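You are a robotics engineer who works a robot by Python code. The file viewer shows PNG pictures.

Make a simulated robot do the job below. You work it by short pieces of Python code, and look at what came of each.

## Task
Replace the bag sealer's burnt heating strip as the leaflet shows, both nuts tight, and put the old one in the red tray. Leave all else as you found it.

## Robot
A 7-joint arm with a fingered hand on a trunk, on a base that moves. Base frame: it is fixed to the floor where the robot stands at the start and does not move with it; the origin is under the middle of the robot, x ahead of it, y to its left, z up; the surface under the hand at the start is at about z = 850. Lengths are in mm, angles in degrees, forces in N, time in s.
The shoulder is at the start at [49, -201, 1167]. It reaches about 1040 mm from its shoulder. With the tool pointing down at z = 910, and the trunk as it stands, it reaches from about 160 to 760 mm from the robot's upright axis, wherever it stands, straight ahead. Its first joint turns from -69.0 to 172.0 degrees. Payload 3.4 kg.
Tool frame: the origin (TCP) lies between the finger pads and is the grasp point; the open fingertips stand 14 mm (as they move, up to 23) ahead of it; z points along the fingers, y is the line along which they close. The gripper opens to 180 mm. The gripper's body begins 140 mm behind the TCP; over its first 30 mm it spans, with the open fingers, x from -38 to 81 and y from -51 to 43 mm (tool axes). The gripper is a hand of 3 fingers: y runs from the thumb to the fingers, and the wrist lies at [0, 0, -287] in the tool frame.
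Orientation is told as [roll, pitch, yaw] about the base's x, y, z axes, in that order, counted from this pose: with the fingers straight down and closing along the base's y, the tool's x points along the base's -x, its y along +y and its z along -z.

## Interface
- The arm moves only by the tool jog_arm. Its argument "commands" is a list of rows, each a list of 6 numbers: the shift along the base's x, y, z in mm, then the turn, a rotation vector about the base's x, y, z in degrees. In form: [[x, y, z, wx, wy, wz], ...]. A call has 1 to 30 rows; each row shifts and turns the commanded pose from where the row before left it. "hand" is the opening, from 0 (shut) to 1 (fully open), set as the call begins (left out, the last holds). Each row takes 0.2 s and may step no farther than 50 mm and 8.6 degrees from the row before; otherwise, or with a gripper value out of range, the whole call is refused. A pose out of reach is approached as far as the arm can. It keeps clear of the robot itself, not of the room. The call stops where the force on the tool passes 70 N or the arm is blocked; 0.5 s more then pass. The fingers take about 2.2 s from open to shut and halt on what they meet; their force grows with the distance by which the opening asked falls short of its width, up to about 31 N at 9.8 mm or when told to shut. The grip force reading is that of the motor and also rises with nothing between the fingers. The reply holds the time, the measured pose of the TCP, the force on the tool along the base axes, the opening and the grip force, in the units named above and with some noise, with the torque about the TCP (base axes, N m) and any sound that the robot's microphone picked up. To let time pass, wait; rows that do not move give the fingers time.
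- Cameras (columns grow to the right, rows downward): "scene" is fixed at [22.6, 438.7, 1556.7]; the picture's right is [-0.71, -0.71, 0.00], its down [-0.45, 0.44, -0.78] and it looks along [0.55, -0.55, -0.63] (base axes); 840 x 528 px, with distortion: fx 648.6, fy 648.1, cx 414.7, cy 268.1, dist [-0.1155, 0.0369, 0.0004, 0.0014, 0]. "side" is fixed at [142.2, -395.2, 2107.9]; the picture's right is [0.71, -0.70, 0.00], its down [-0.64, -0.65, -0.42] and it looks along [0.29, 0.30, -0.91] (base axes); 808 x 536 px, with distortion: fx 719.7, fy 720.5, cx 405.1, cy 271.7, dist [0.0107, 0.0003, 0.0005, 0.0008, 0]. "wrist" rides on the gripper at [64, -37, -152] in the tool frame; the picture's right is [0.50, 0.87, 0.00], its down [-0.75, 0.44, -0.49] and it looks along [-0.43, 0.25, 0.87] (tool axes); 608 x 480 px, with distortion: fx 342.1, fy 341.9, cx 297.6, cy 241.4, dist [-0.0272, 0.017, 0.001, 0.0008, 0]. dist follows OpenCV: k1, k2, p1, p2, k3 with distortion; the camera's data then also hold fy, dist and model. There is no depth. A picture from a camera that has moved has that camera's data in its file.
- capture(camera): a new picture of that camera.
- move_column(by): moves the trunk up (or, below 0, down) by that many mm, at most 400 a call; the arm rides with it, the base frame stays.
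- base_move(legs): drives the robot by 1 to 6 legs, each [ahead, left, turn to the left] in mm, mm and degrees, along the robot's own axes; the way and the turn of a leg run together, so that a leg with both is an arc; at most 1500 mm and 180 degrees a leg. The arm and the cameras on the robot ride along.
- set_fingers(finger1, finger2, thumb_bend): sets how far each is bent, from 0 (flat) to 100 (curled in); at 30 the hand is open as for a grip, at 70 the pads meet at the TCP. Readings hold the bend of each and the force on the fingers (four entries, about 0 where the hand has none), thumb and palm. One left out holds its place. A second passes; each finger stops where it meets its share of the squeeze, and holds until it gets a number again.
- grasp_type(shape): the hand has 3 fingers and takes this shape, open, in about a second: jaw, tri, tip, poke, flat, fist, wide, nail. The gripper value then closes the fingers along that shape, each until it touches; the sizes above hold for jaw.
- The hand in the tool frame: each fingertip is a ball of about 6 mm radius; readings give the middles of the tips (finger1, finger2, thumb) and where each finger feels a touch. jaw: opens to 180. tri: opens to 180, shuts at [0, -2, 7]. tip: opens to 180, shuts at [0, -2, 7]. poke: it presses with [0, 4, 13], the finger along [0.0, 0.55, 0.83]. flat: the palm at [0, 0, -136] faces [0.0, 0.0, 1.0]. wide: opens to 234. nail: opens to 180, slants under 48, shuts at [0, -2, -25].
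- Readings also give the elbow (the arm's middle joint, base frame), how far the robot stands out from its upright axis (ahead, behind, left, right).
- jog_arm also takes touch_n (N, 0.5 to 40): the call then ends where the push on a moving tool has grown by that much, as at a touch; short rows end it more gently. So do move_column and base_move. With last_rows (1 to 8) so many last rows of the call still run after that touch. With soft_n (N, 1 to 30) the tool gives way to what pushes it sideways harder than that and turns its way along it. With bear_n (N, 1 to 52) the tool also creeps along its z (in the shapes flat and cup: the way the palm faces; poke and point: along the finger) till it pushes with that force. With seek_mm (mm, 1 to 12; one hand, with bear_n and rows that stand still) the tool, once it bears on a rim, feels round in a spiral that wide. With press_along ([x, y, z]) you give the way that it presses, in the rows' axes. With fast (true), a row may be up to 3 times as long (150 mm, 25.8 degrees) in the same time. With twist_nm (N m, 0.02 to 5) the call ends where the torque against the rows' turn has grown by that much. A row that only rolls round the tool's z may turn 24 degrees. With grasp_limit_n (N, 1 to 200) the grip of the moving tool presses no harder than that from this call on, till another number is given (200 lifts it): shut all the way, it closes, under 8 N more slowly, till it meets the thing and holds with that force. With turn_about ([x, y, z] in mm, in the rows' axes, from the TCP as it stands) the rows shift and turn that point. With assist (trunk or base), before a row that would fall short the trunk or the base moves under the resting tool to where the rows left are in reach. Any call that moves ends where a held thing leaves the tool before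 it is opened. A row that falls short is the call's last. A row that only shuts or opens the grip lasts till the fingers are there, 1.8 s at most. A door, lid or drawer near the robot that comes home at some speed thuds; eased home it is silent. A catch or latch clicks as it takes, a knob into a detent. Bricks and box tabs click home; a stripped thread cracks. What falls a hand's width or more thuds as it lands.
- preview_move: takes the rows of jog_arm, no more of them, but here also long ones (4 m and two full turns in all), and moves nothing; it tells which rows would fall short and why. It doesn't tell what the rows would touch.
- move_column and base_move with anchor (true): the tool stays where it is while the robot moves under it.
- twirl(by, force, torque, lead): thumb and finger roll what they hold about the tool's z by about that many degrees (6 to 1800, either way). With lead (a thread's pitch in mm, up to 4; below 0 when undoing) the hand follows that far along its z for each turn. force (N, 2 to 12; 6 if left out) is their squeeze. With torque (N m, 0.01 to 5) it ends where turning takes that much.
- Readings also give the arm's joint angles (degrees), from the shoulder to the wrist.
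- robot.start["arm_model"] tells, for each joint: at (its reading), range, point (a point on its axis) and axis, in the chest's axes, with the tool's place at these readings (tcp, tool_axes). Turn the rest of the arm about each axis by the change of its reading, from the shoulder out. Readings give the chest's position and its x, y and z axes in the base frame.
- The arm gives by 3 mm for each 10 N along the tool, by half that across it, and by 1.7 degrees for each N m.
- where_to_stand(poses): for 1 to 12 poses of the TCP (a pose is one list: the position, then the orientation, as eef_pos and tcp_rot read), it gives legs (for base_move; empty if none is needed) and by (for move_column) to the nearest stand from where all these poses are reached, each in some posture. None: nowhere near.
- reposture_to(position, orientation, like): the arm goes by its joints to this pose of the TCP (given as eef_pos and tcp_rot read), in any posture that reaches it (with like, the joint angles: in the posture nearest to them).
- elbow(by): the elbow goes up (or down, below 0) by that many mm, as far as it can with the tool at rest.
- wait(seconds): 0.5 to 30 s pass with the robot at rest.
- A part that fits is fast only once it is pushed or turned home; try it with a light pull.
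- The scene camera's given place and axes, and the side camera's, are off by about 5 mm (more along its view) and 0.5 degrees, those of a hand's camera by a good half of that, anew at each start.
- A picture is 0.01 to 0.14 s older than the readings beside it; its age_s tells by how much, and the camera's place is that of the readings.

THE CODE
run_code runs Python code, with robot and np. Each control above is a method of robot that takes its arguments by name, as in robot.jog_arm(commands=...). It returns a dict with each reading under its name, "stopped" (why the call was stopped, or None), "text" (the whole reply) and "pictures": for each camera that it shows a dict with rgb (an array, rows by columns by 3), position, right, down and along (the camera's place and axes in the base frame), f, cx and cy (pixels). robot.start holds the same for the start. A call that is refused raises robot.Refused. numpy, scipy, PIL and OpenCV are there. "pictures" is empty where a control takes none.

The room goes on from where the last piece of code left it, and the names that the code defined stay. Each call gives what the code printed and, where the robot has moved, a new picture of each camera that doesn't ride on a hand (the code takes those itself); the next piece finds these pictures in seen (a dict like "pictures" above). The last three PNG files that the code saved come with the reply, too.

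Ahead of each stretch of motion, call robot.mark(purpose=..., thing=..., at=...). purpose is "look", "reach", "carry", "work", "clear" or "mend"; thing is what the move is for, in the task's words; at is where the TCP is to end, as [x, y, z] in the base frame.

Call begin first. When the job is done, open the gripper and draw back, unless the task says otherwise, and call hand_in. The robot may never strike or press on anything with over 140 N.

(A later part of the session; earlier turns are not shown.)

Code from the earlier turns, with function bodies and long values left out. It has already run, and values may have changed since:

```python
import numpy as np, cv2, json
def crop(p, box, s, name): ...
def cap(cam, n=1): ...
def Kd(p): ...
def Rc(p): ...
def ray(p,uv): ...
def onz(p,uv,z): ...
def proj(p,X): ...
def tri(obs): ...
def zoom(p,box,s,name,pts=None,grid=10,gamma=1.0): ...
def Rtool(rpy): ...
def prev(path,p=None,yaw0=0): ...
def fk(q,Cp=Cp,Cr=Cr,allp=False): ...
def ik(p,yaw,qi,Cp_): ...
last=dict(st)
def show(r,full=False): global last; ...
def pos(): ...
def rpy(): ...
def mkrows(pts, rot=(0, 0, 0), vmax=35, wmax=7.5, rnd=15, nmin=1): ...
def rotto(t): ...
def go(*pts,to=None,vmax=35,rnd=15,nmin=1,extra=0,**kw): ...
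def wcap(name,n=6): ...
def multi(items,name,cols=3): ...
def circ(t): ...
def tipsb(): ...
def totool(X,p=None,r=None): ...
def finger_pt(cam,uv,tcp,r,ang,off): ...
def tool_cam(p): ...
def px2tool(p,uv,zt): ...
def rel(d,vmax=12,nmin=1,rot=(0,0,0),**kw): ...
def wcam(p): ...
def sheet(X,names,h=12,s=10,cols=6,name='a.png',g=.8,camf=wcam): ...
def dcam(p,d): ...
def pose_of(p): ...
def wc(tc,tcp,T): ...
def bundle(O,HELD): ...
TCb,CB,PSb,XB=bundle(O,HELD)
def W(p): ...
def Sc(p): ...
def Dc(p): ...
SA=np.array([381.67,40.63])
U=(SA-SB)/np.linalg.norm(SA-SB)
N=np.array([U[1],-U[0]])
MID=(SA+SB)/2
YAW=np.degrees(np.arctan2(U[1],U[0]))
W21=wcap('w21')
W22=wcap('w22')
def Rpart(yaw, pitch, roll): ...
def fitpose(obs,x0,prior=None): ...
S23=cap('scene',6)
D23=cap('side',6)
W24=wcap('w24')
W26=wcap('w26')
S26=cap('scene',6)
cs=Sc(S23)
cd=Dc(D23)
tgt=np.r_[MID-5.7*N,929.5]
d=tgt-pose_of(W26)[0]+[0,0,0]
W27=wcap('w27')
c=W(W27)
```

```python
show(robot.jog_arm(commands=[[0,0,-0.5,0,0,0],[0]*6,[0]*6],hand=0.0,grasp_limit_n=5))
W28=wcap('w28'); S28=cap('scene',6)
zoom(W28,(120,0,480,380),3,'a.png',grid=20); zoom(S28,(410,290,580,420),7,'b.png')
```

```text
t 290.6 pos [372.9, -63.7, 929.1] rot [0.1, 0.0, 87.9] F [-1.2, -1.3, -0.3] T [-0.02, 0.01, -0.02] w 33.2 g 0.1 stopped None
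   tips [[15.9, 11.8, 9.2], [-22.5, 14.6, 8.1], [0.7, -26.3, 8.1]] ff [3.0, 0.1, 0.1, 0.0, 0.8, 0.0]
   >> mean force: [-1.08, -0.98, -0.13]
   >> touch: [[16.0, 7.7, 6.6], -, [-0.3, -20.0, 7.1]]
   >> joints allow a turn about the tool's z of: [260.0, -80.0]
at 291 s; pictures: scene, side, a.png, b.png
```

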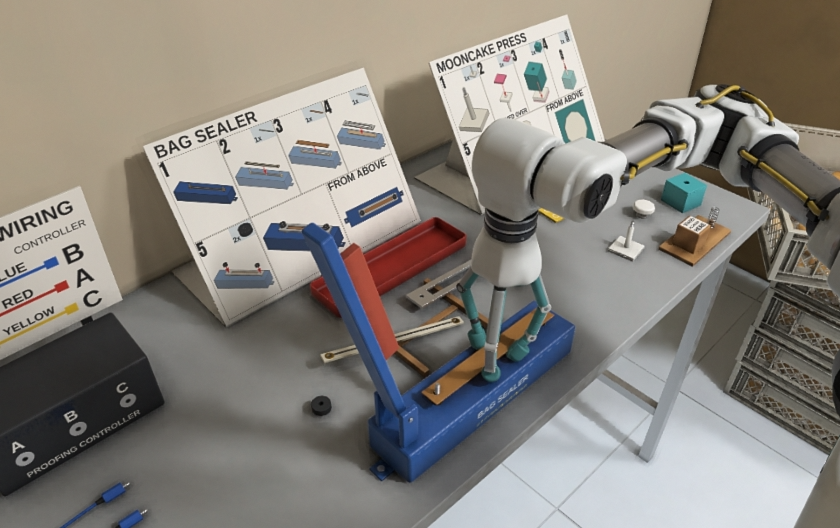

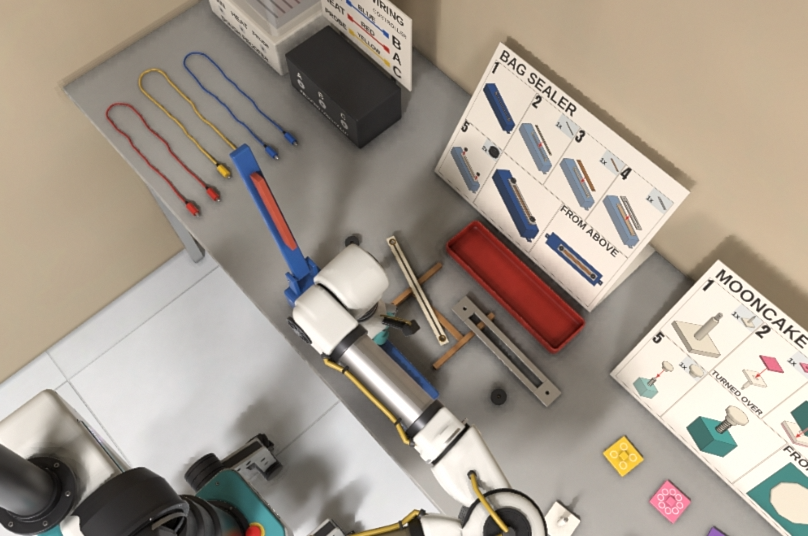

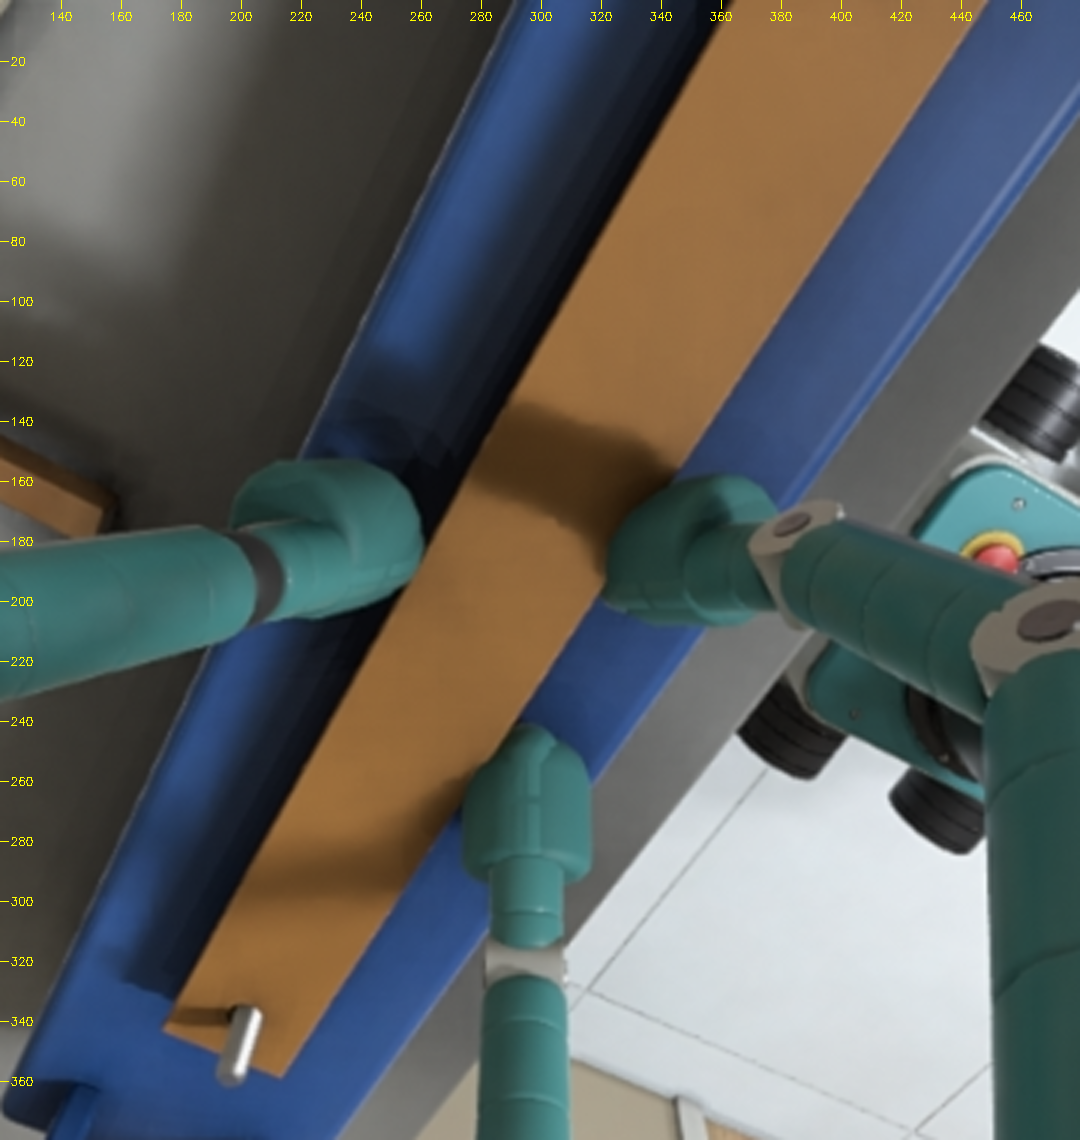

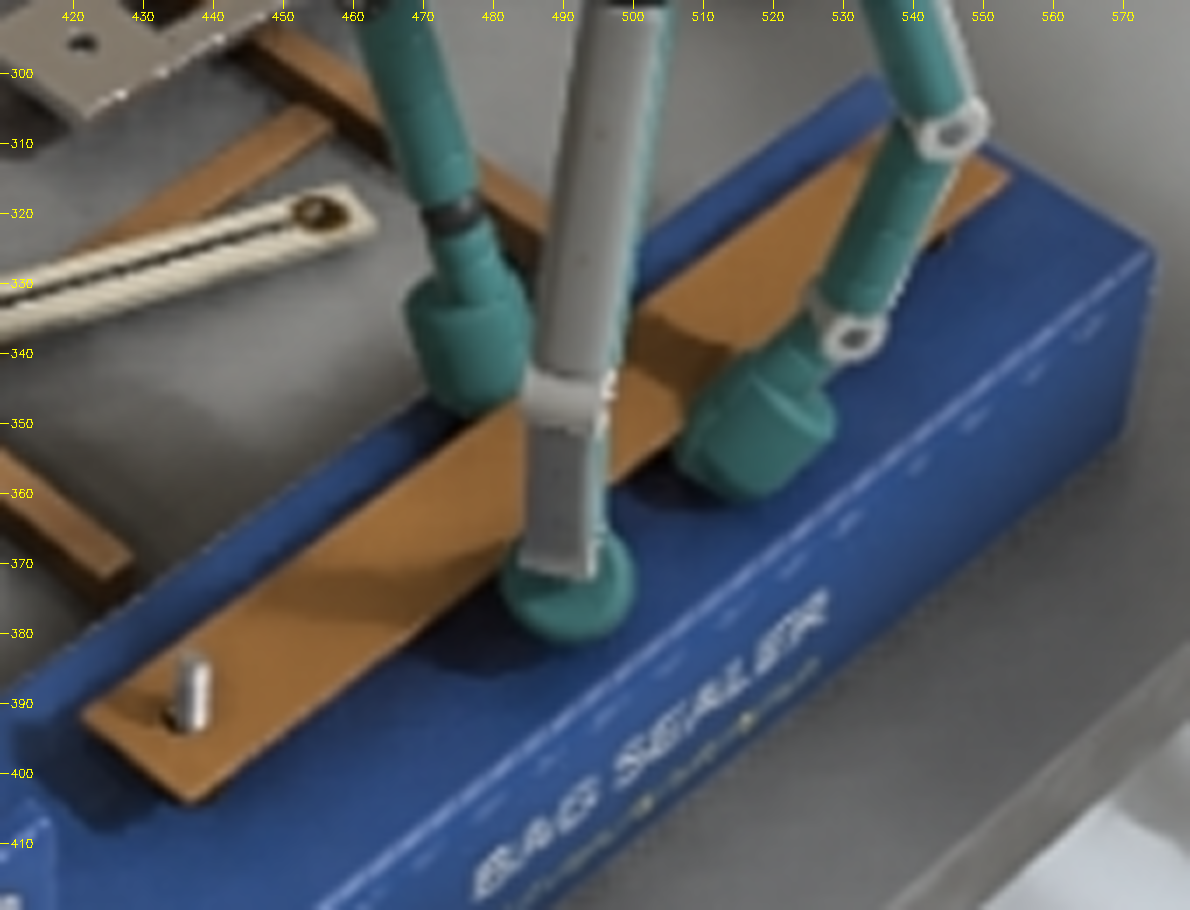

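```python
show(robot.wait(seconds=1.0))
W28=wcap('w28')
zoom(W28,(120,0,480,380),3,'a.png',grid=20)
```

```text
t 291.6 pos [370.6, -63.3, 928.1] rot [0.1, 0.0, 87.9] F [-3.1, -1.6, -0.6] T [0.0, -0.02, -0.06] w 27.3 g 5.2 stopped None
   tips [[6.8, 9.5, 9.8], [-22.3, 12.8, 7.0], [0.0, -24.7, 7.1]] ff [4.6, 0.0, 0.1, 0.0, 1.5, 0.0]
   >> mean force: [-2.92, -1.19, 0.03]
   >> touch: [[11.2, 7.0, 2.9], -, [0.2, -20.2, 7.1]]
at 292 s; pictures: scene, side, a.png
```

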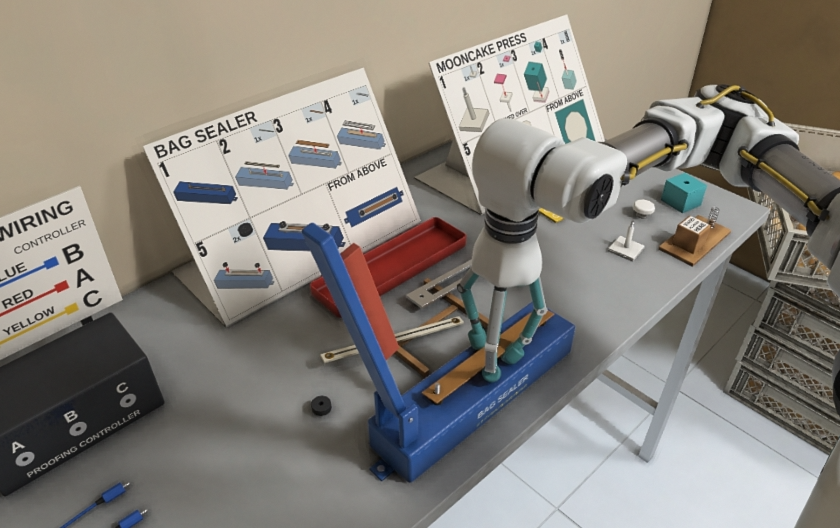

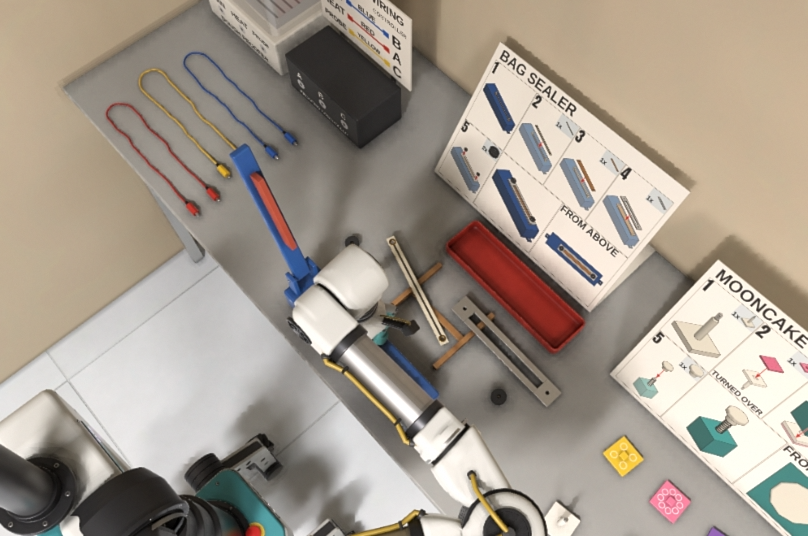

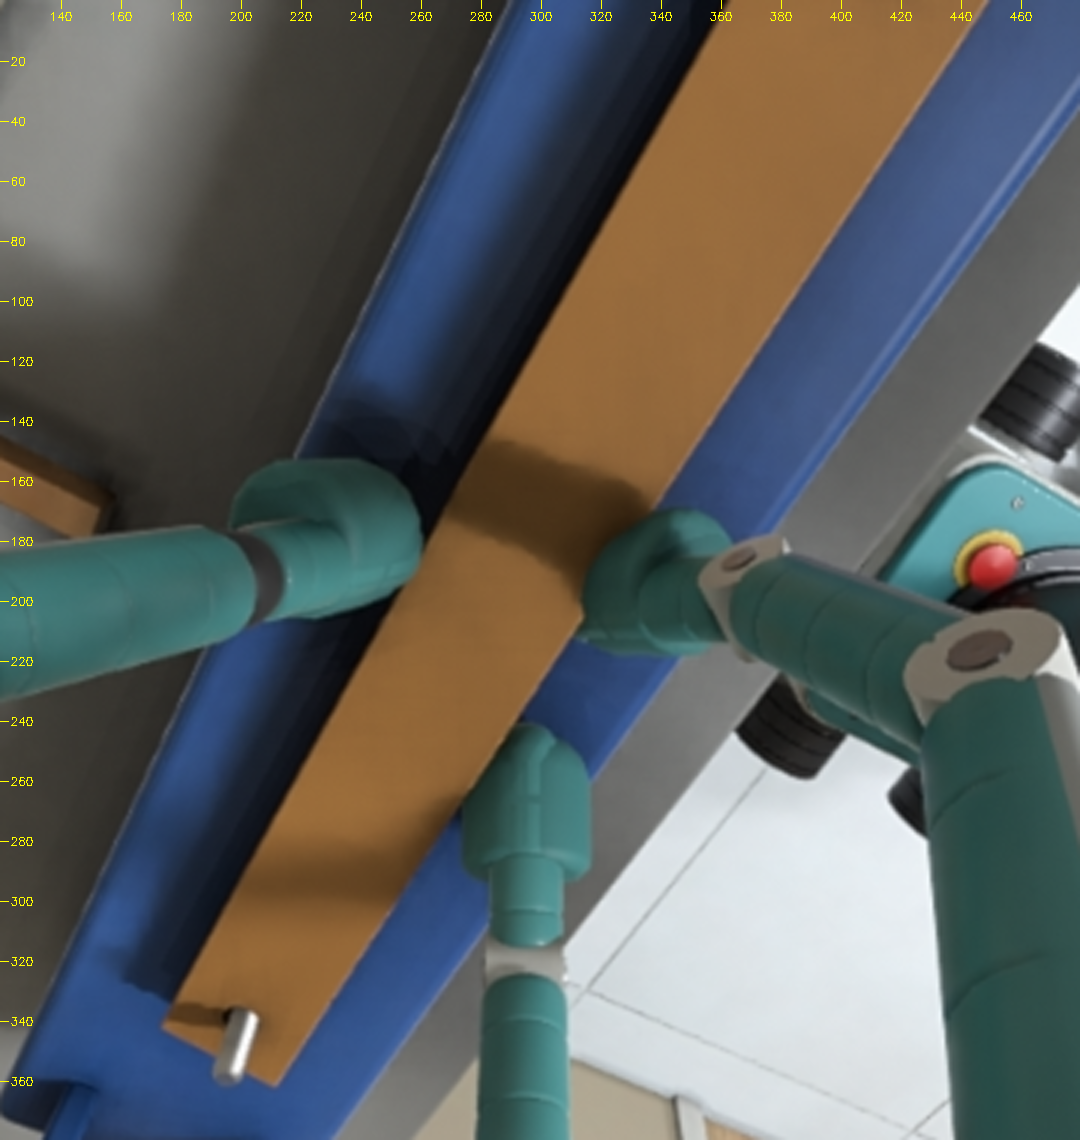

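```python
robot.mark(purpose='mend',thing='cover',at=[371.8,-63.5,930.3])
show(robot.set_fingers(finger1=59,finger2=59,thumb_bend=59.5)); print(last['bend'])
show(robot.jog_arm(commands=[[0,0,1.1,0,0,0]]))
W29=wcap('w29'); print(pose_of(W29)[0])
show(robot.set_fingers(finger1=63,finger2=63,thumb_bend=62.3)); print(last['bend'])
W30=wcap('w30'); S30=cap('scene',6); print(pose_of(W30)[0])
zoom(W30,(120,0,480,380),3,'a.png',grid=20); zoom(S30,(410,290,580,420),7,'b.png')
```

```text
t 293.0 pos [371.9, -64.1, 929.3] rot [-0.1, 0.1, 87.9] F [0.0, -0.1, 0.0] T [-0.01, 0.01, -0.02] w 35.3 g 0.1 stopped None
   tips [[18.0, 14.9, 10.4], [-26.5, 15.4, 6.9], [0.0, -32.6, 8.0]] ff [0.1, 0.0, 0.0, 0.0, 0.0, 0.0]
   >> mean force: [-0.7, -0.16, -0.28]
[62.0, 59.0, 59.0]
t 293.8 pos [371.6, -63.2, 930.3] rot [0.0, 0.1, 87.9] F [0.2, 0.4, -0.1] T [0.03, 0.01, 0.0] w 36.7 g 0.3 stopped None
   tips [[24.8, 15.5, 7.7], [-26.5, 15.4, 6.9], [0.2, -30.8, 8.2]] ff [0.2, 0.0, 0.0, 0.0, 0.1, 0.0]
   >> joints allow a turn about the tool's z of: [260.0, -80.0]
[371.72 -63.88 930.53]
t 295.1 pos [372.0, -64.4, 930.1] rot [0.0, 0.1, 87.9] F [-1.9, -0.1, 0.0] T [0.02, 0.02, -0.02] w 28.0 g 4.3 stopped None
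   tips [[21.2, 13.0, 6.6], [-21.4, 13.1, 7.5], [-0.3, -24.3, 7.0]] ff [2.8, 2.3, 0.0, 0.0, 2.7, 0.0]
   >> mean force: [-1.22, -0.13, -0.25]
   >> touch: [[21.1, 8.8, 6.8], [-20.6, 8.2, 7.8], [-0.6, -19.0, 7.3]]
[62.0, 62.0, 62.0]
[371.63 -64.53 930.39]
at 295 s; pictures: scene, side, a.png, b.png
```

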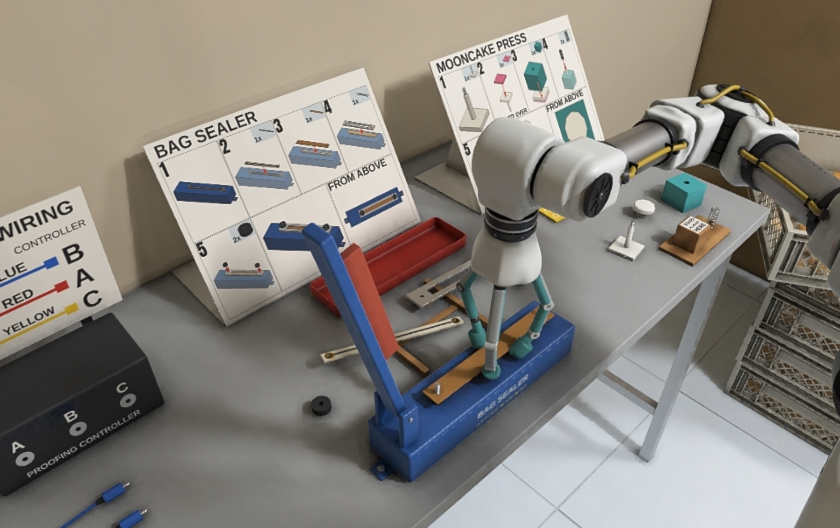

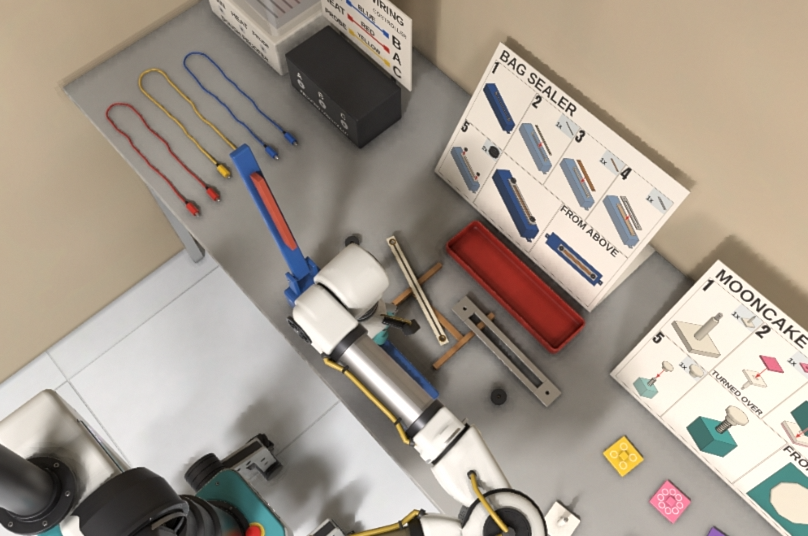

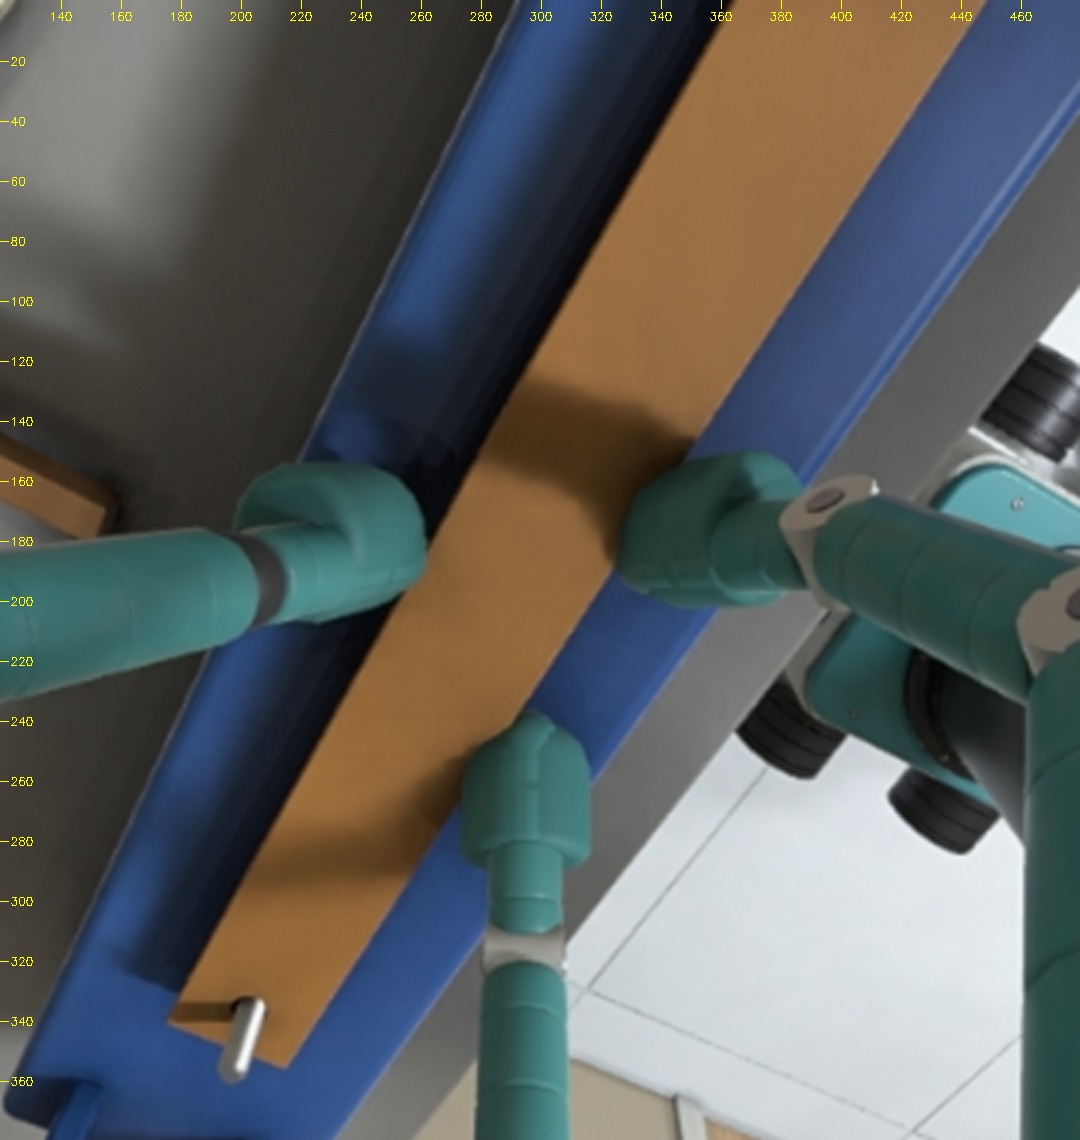

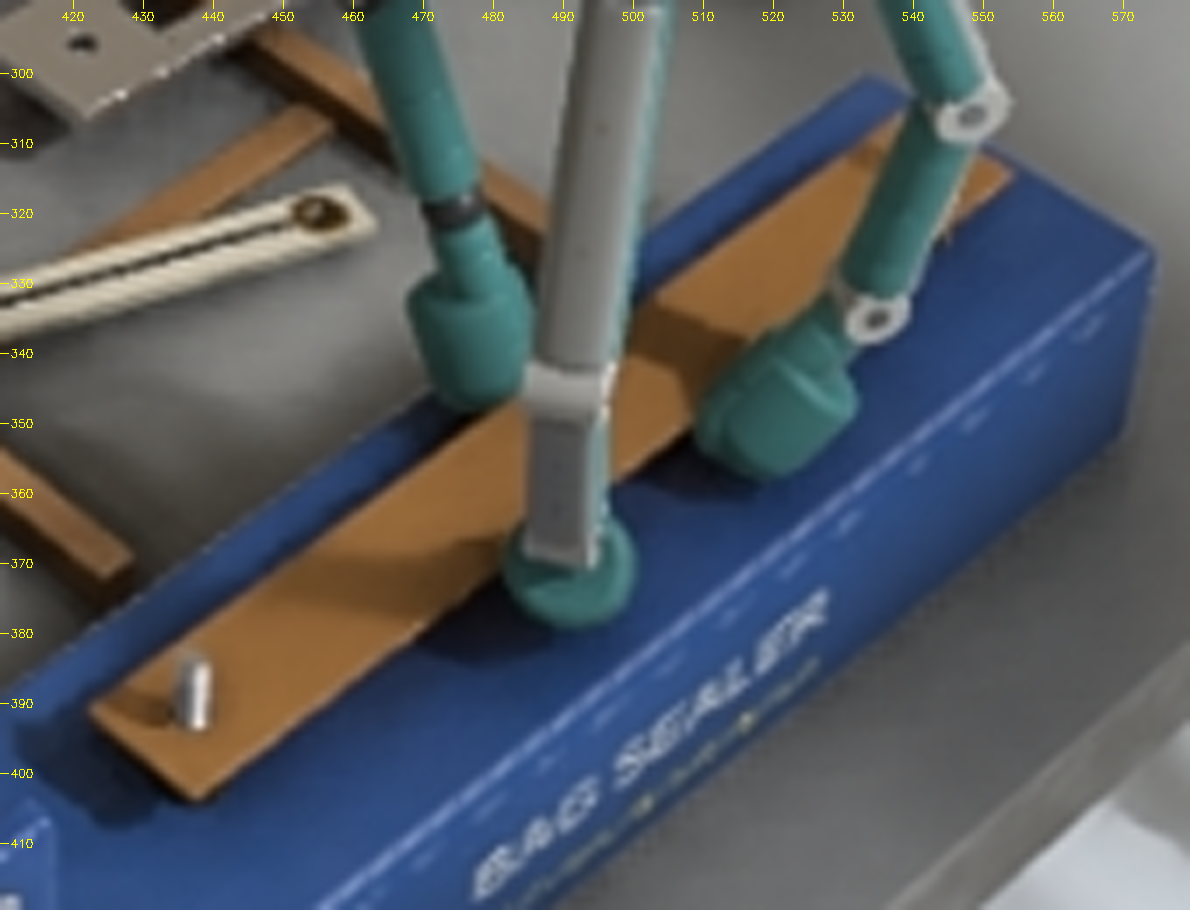

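```python
robot.mark(purpose='carry',thing='cover',at=[464,-62,868])
show(robot.jog_arm(commands=[[-0.4,0,1.5,0,0,0],[0,0,3,0,0,0]]+[[0,0,4,0,0,0]]*6,touch_n=4))
W31=wcap('w31'); S31=cap('scene',6); print(pose_of(W31)[0])
zoom(W31,(120,0,480,380),3,'a.png',grid=20); zoom(S31,(410,270,580,420),7,'b.png')
```

```text
t 297.4 pos [372.2, -64.9, 958.7] rot [-0.1, 0.1, 87.9] F [-0.5, 0.0, 0.4] T [0.04, 0.0, 0.04] w 27.6 g 3.4 stopped None
   tips [[19.9, 10.8, 7.3], [-19.8, 12.8, 6.5], [-0.2, -25.9, 8.4]] ff [2.1, 1.7, 0.0, 0.1, 3.7, 0.1]
   >> touch: [[19.4, 6.2, 7.2], [-20.4, 6.4, 6.9], [0.3, -22.6, 7.5]]
   >> joints allow a turn about the tool's z of: [260.0, -80.0]
[371.65 -64.23 959.69]
at 297 s; pictures: scene, side, a.png, b.png
```

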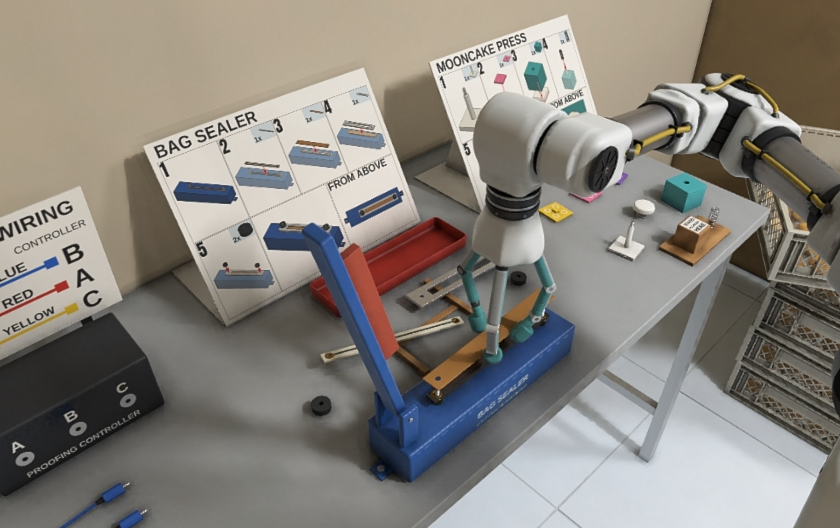

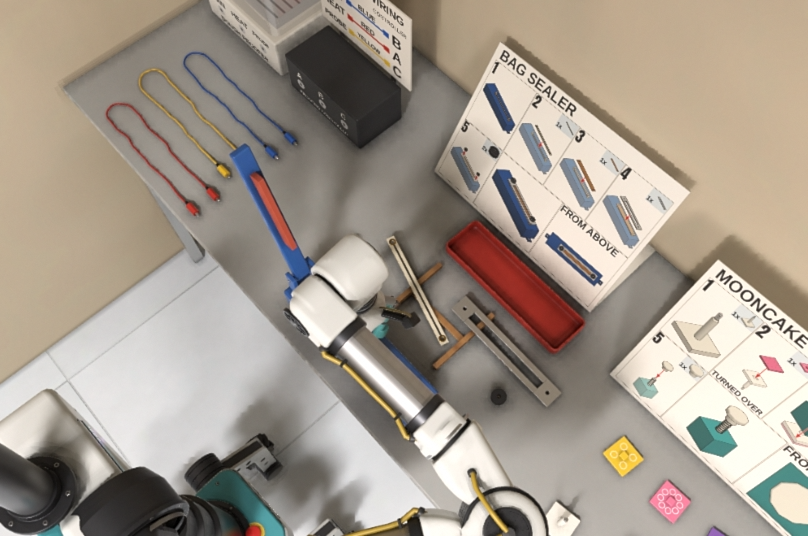

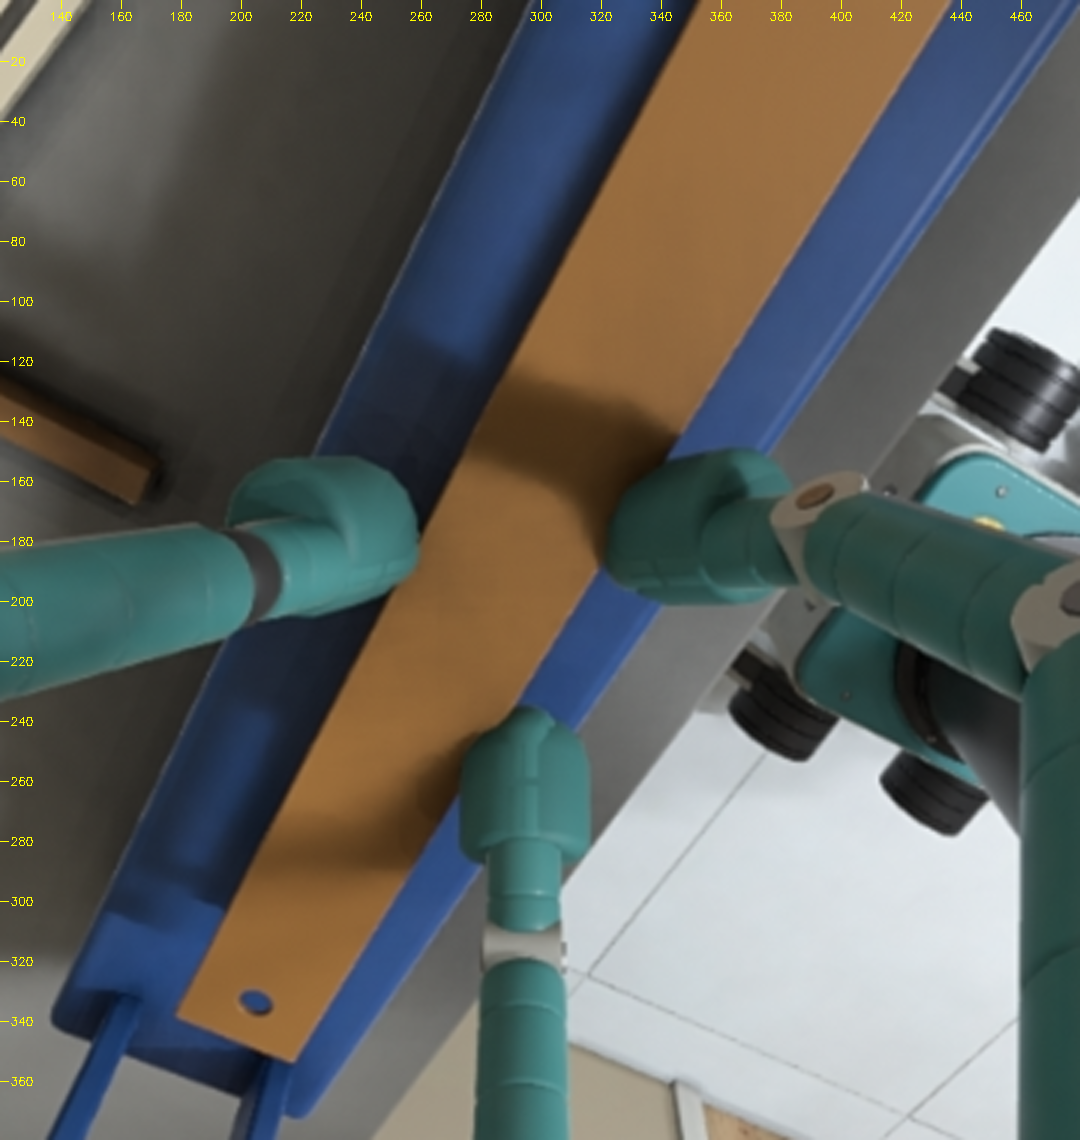

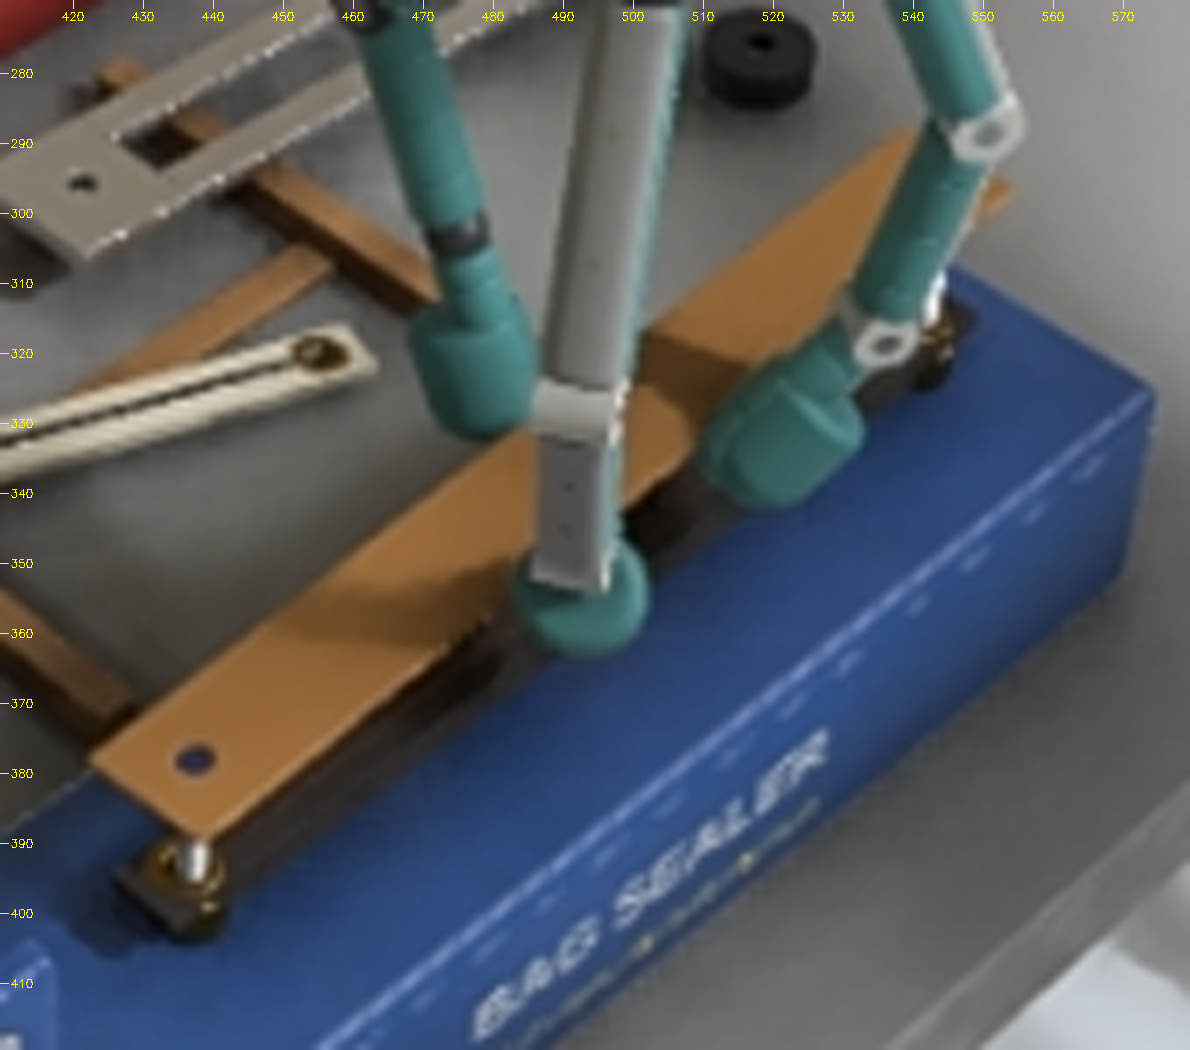

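```python
p=pos()
go((420,-63,966),(460.5,-62,935),(460.5,-62,880),to=(0,0,87.2),rnd=30,vmax=25)
W32=wcap('w32'); S32=cap('scene',6); D32=cap('side',6); print(pose_of(W32)[0])
zoom(W32,(0,0,608,480),2,'a.png',grid=50); zoom(S32,(370,270,580,420),6,'b.png')
```

```text
t 299.5 pos [460.2, -60.1, 879.8] rot [-0.1, -0.1, 87.0] F [-0.3, -0.3, -0.9] T [0.02, 0.0, 0.04] w 27.6 g 3.9 stopped None
   tips [[19.9, 10.8, 7.3], [-19.1, 11.9, 7.8], [-0.2, -25.9, 8.4]] ff [2.0, 1.7, 0.0, 0.1, 3.9, 0.0]
   >> touch: [[19.8, 5.9, 7.0], [-19.0, 6.4, 5.7], [0.3, -21.9, 7.5]]
   >> joints allow a turn about the tool's z of: [270.0, -70.0]
[460.18 -60.95 880.48]
at 299 s; pictures: scene, side, a.png, b.png
```

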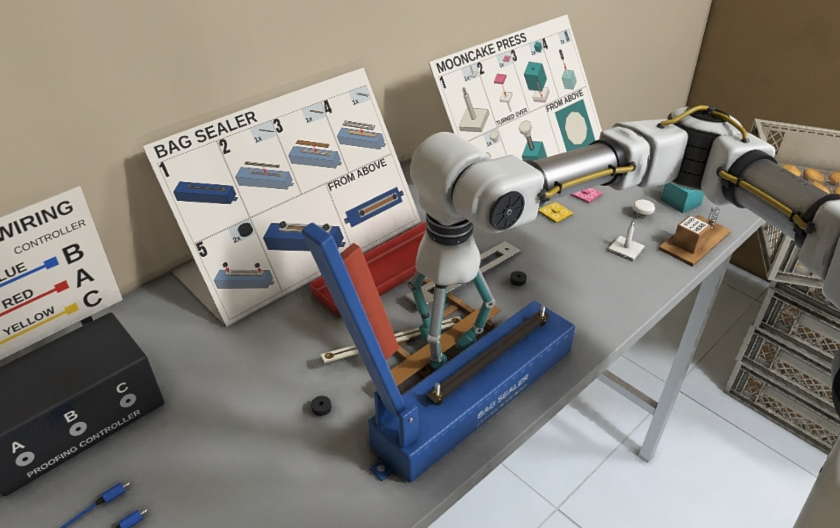

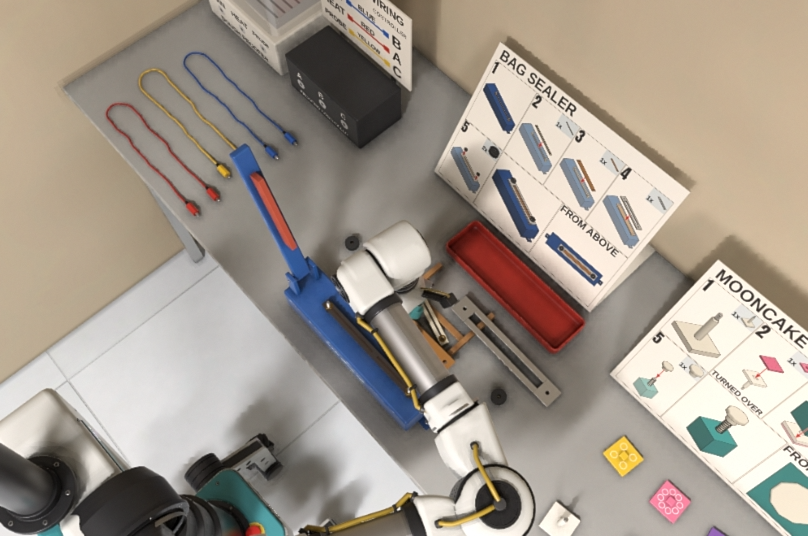

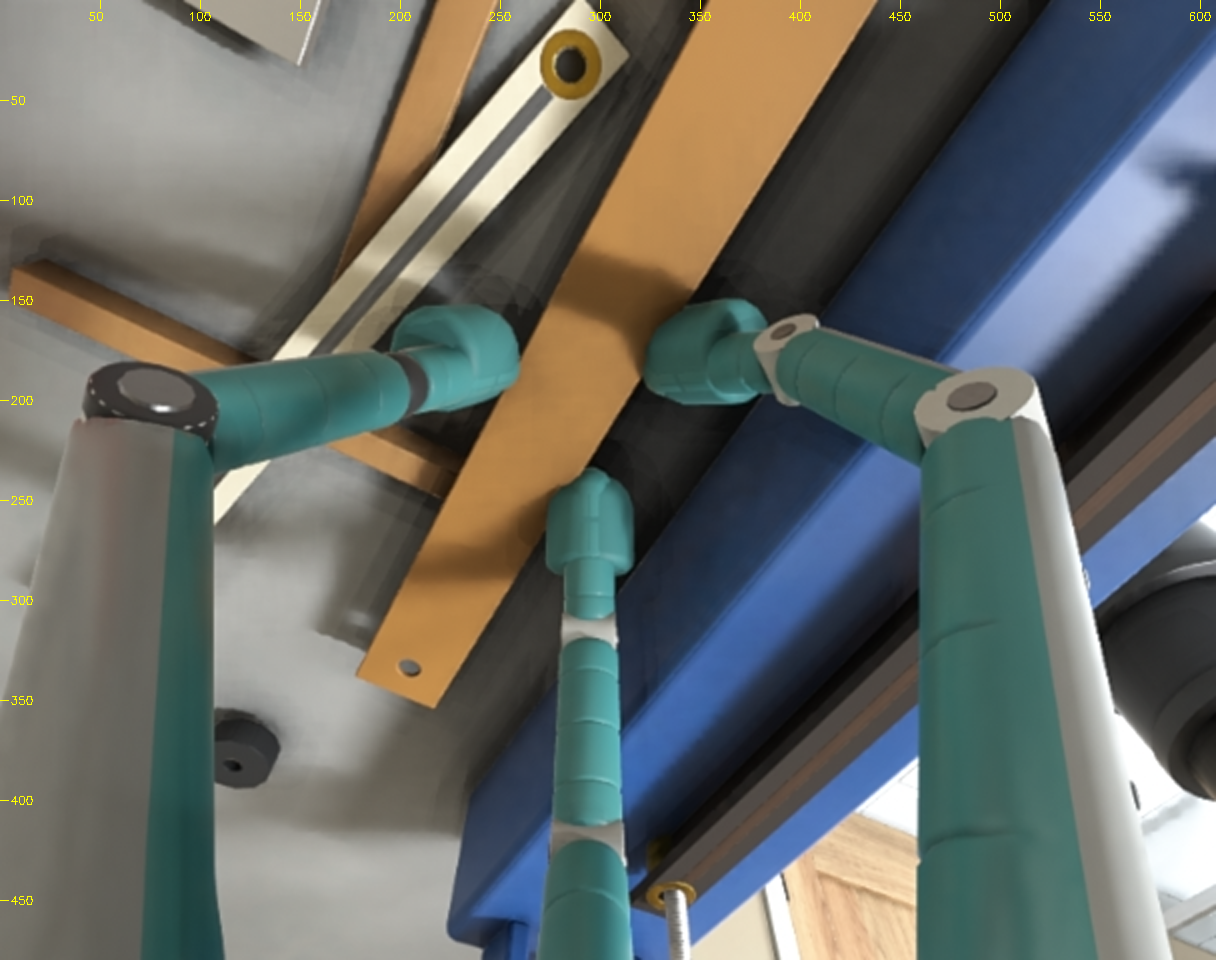

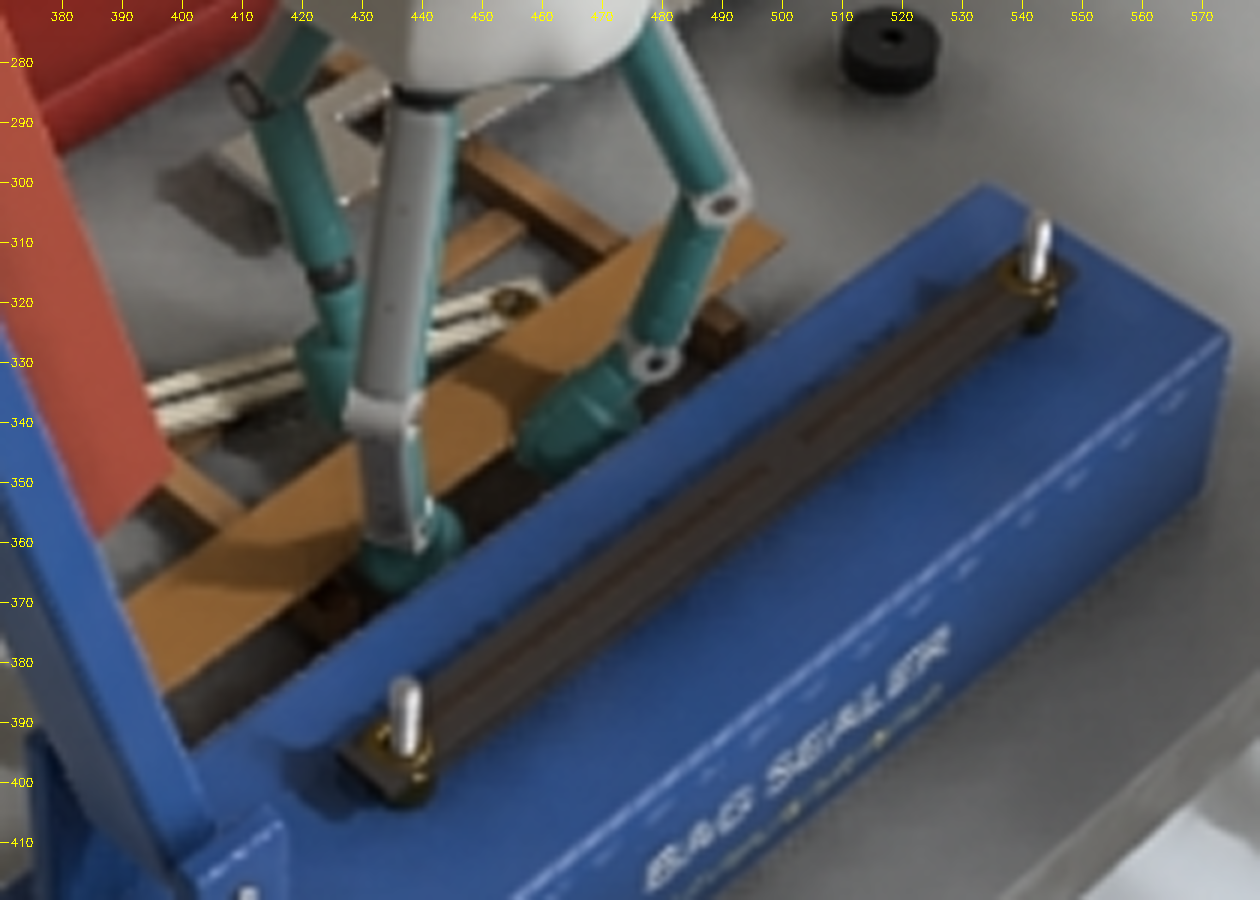

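```python
show(robot.jog_arm(commands=[[0,-0.5,-4,0,0,0],[0,-0.5,-3,0,0,0],[0,0,-2,0,0,0],[0,0,-1.3,0,0,0],[0,0,-1,0,0,0],[0,0,-1,0,0,0],[0]*6,[0]*6],touch_n=2))
W33=wcap('w33'); print(pose_of(W33)[0])
zoom(W33,(120,0,480,380),3,'a.png',grid=20)
```

```text
t 301.2 pos [460.0, -62.7, 868.8] rot [-0.2, -0.1, 87.0] F [0.0, 0.0, 1.5] T [-0.01, 0.02, -0.01] w 27.5 g 4.0 stopped None
   tips [[19.9, 10.8, 7.3], [-19.6, 10.5, 6.4], [-0.2, -25.9, 8.4]] ff [2.2, 1.8, 0.0, 0.1, 3.5, 0.1]
   >> mean force: [-0.15, 0.35, 1.06]
   >> touch: [[19.8, 6.6, 6.9], [-18.7, 6.9, 6.4], [-0.4, -22.6, 7.0]]
   >> joints allow a turn about the tool's z of: [270.0, -70.0]
[460.44 -62.   869.13]
at 301 s; pictures: scene, side, a.png
```

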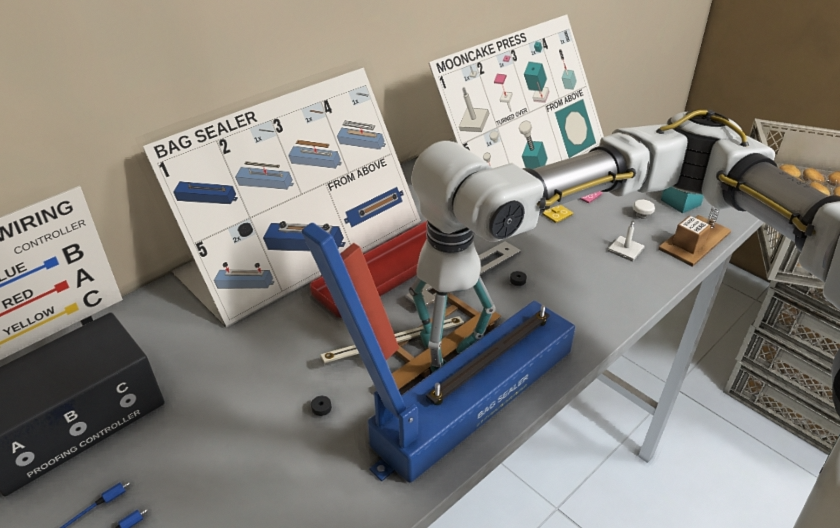

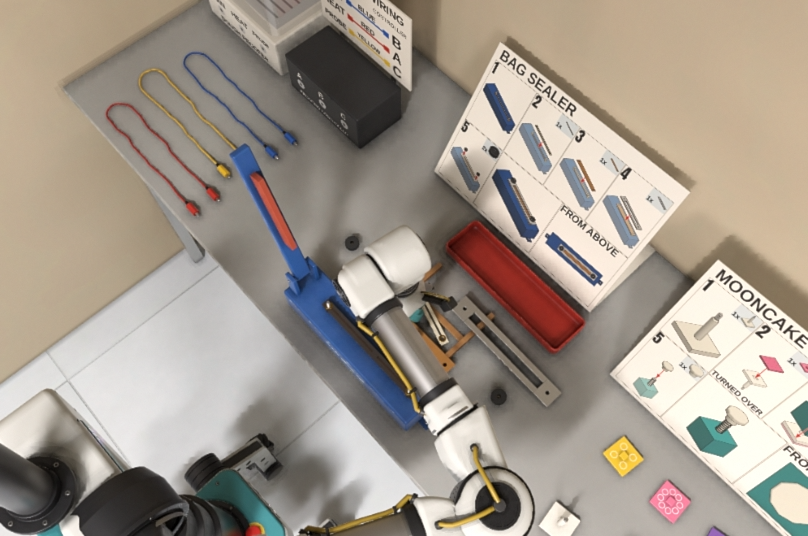

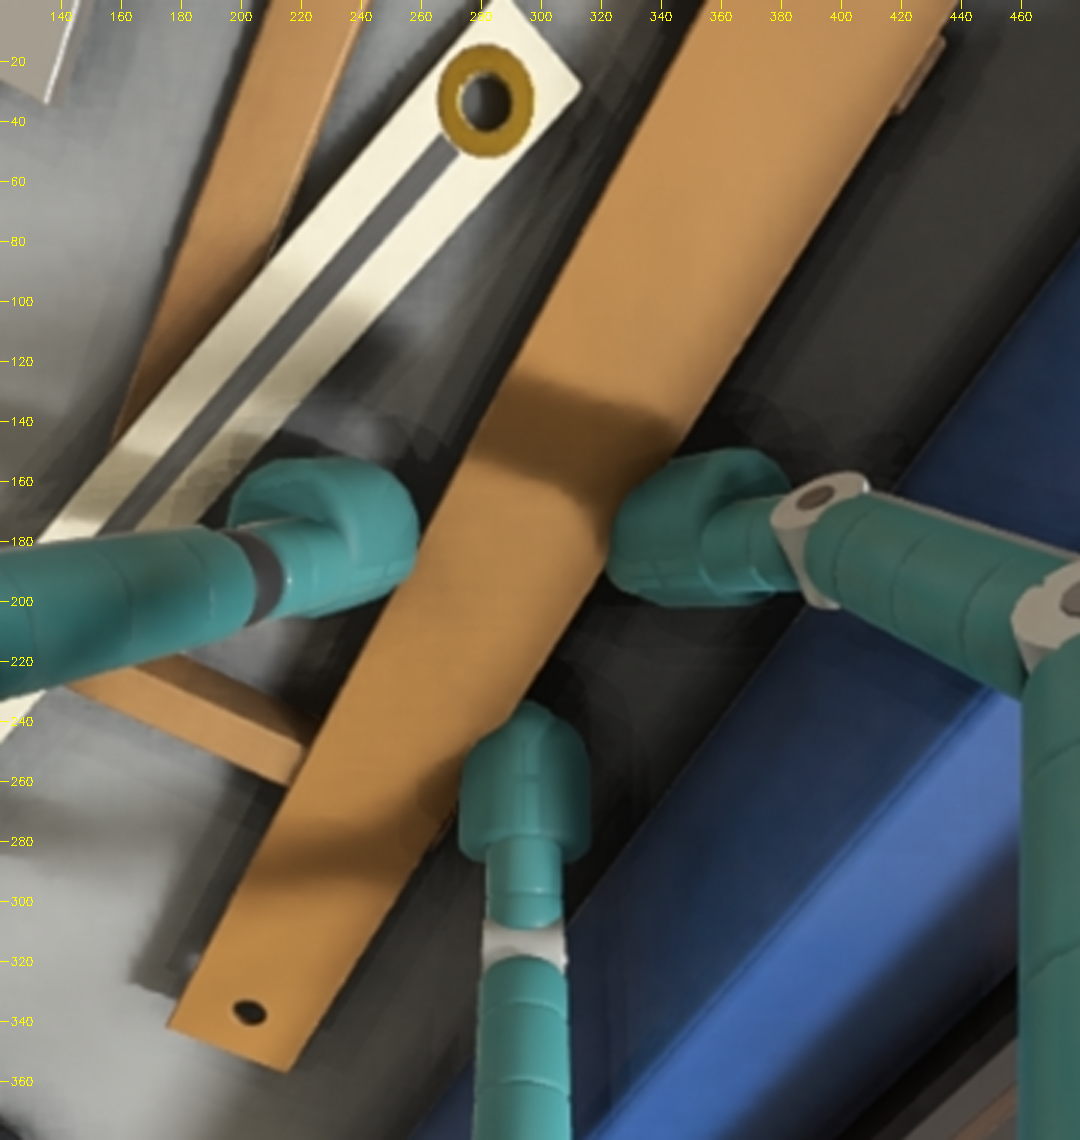

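```python
CV_rest=pose_of(W33)[0]
robot.mark(purpose='clear',thing='cover',at=[461,-62,920])
show(robot.set_fingers(finger1=59.5,finger2=59.5,thumb_bend=59))
W34=wcap('w34')
print('eyelet A old',tri([(W(W32),(335.7,447.7)),(Sc(S32),(436.5,393.5))]))
robot.mark(purpose='reach',thing='old strip',at=[372.8,-64,927])
p=pos()
go(p+[1,0,35],(452,-62,958),(380,-64,958),(372.8,-64,944),to=(0,0,YAW),rnd=25,vmax=30)
W35=wcap('w35'); S35=cap('scene',6); D35=cap('side',6); print(pose_of(W35)[0])
zoom(W35,(120,0,480,380),3,'a.png',grid=20,gamma=.7); zoom(S35,(370,270,580,420),6,'b.png',gamma=.8)
multi([(W32,(340,450),28,12,None,.6),(W32,(565,215),42,8,None,.6),(W35,(205,325),28,12,None,.6),(S32,(436,394),16,21,None,.6)],'c.png',cols=2)
```

```text
t 302.4 pos [460.1, -62.9, 868.3] rot [-0.1, -0.1, 87.0] F [-0.2, 0.6, 0.2] T [-0.03, -0.02, 0.0] w 38.8 g 0.1 stopped None
   tips [[26.8, 15.3, 7.0], [-27.7, 15.2, 6.5], [-0.6, -30.3, 7.0]] ff [0.0, 0.0, 0.0, 0.0, 0.0, 0.0]
   >> mean force: [0.01, -0.16, 0.35]
eyelet A old (array([381.9 ,  41.47, 921.01]), [0.32, 0.32])
t 304.4 pos [373.5, -62.0, 944.0] rot [0.0, -0.1, 87.9] F [0.6, -0.1, 1.2] T [-0.01, 0.0, 0.02] w 38.6 g 0.1 stopped None
   tips [[26.8, 15.3, 7.0], [-27.7, 15.2, 6.5], [-0.6, -30.3, 7.0]] ff [0.1, 0.2, 0.0, 0.0, 0.0, 0.0]
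   >> joints allow a turn about the tool's z of: [260.0, -80.0]
[373.78 -63.02 945.  ]
at 304 s; pictures: scene, side, a.png, b.png, c.png
```

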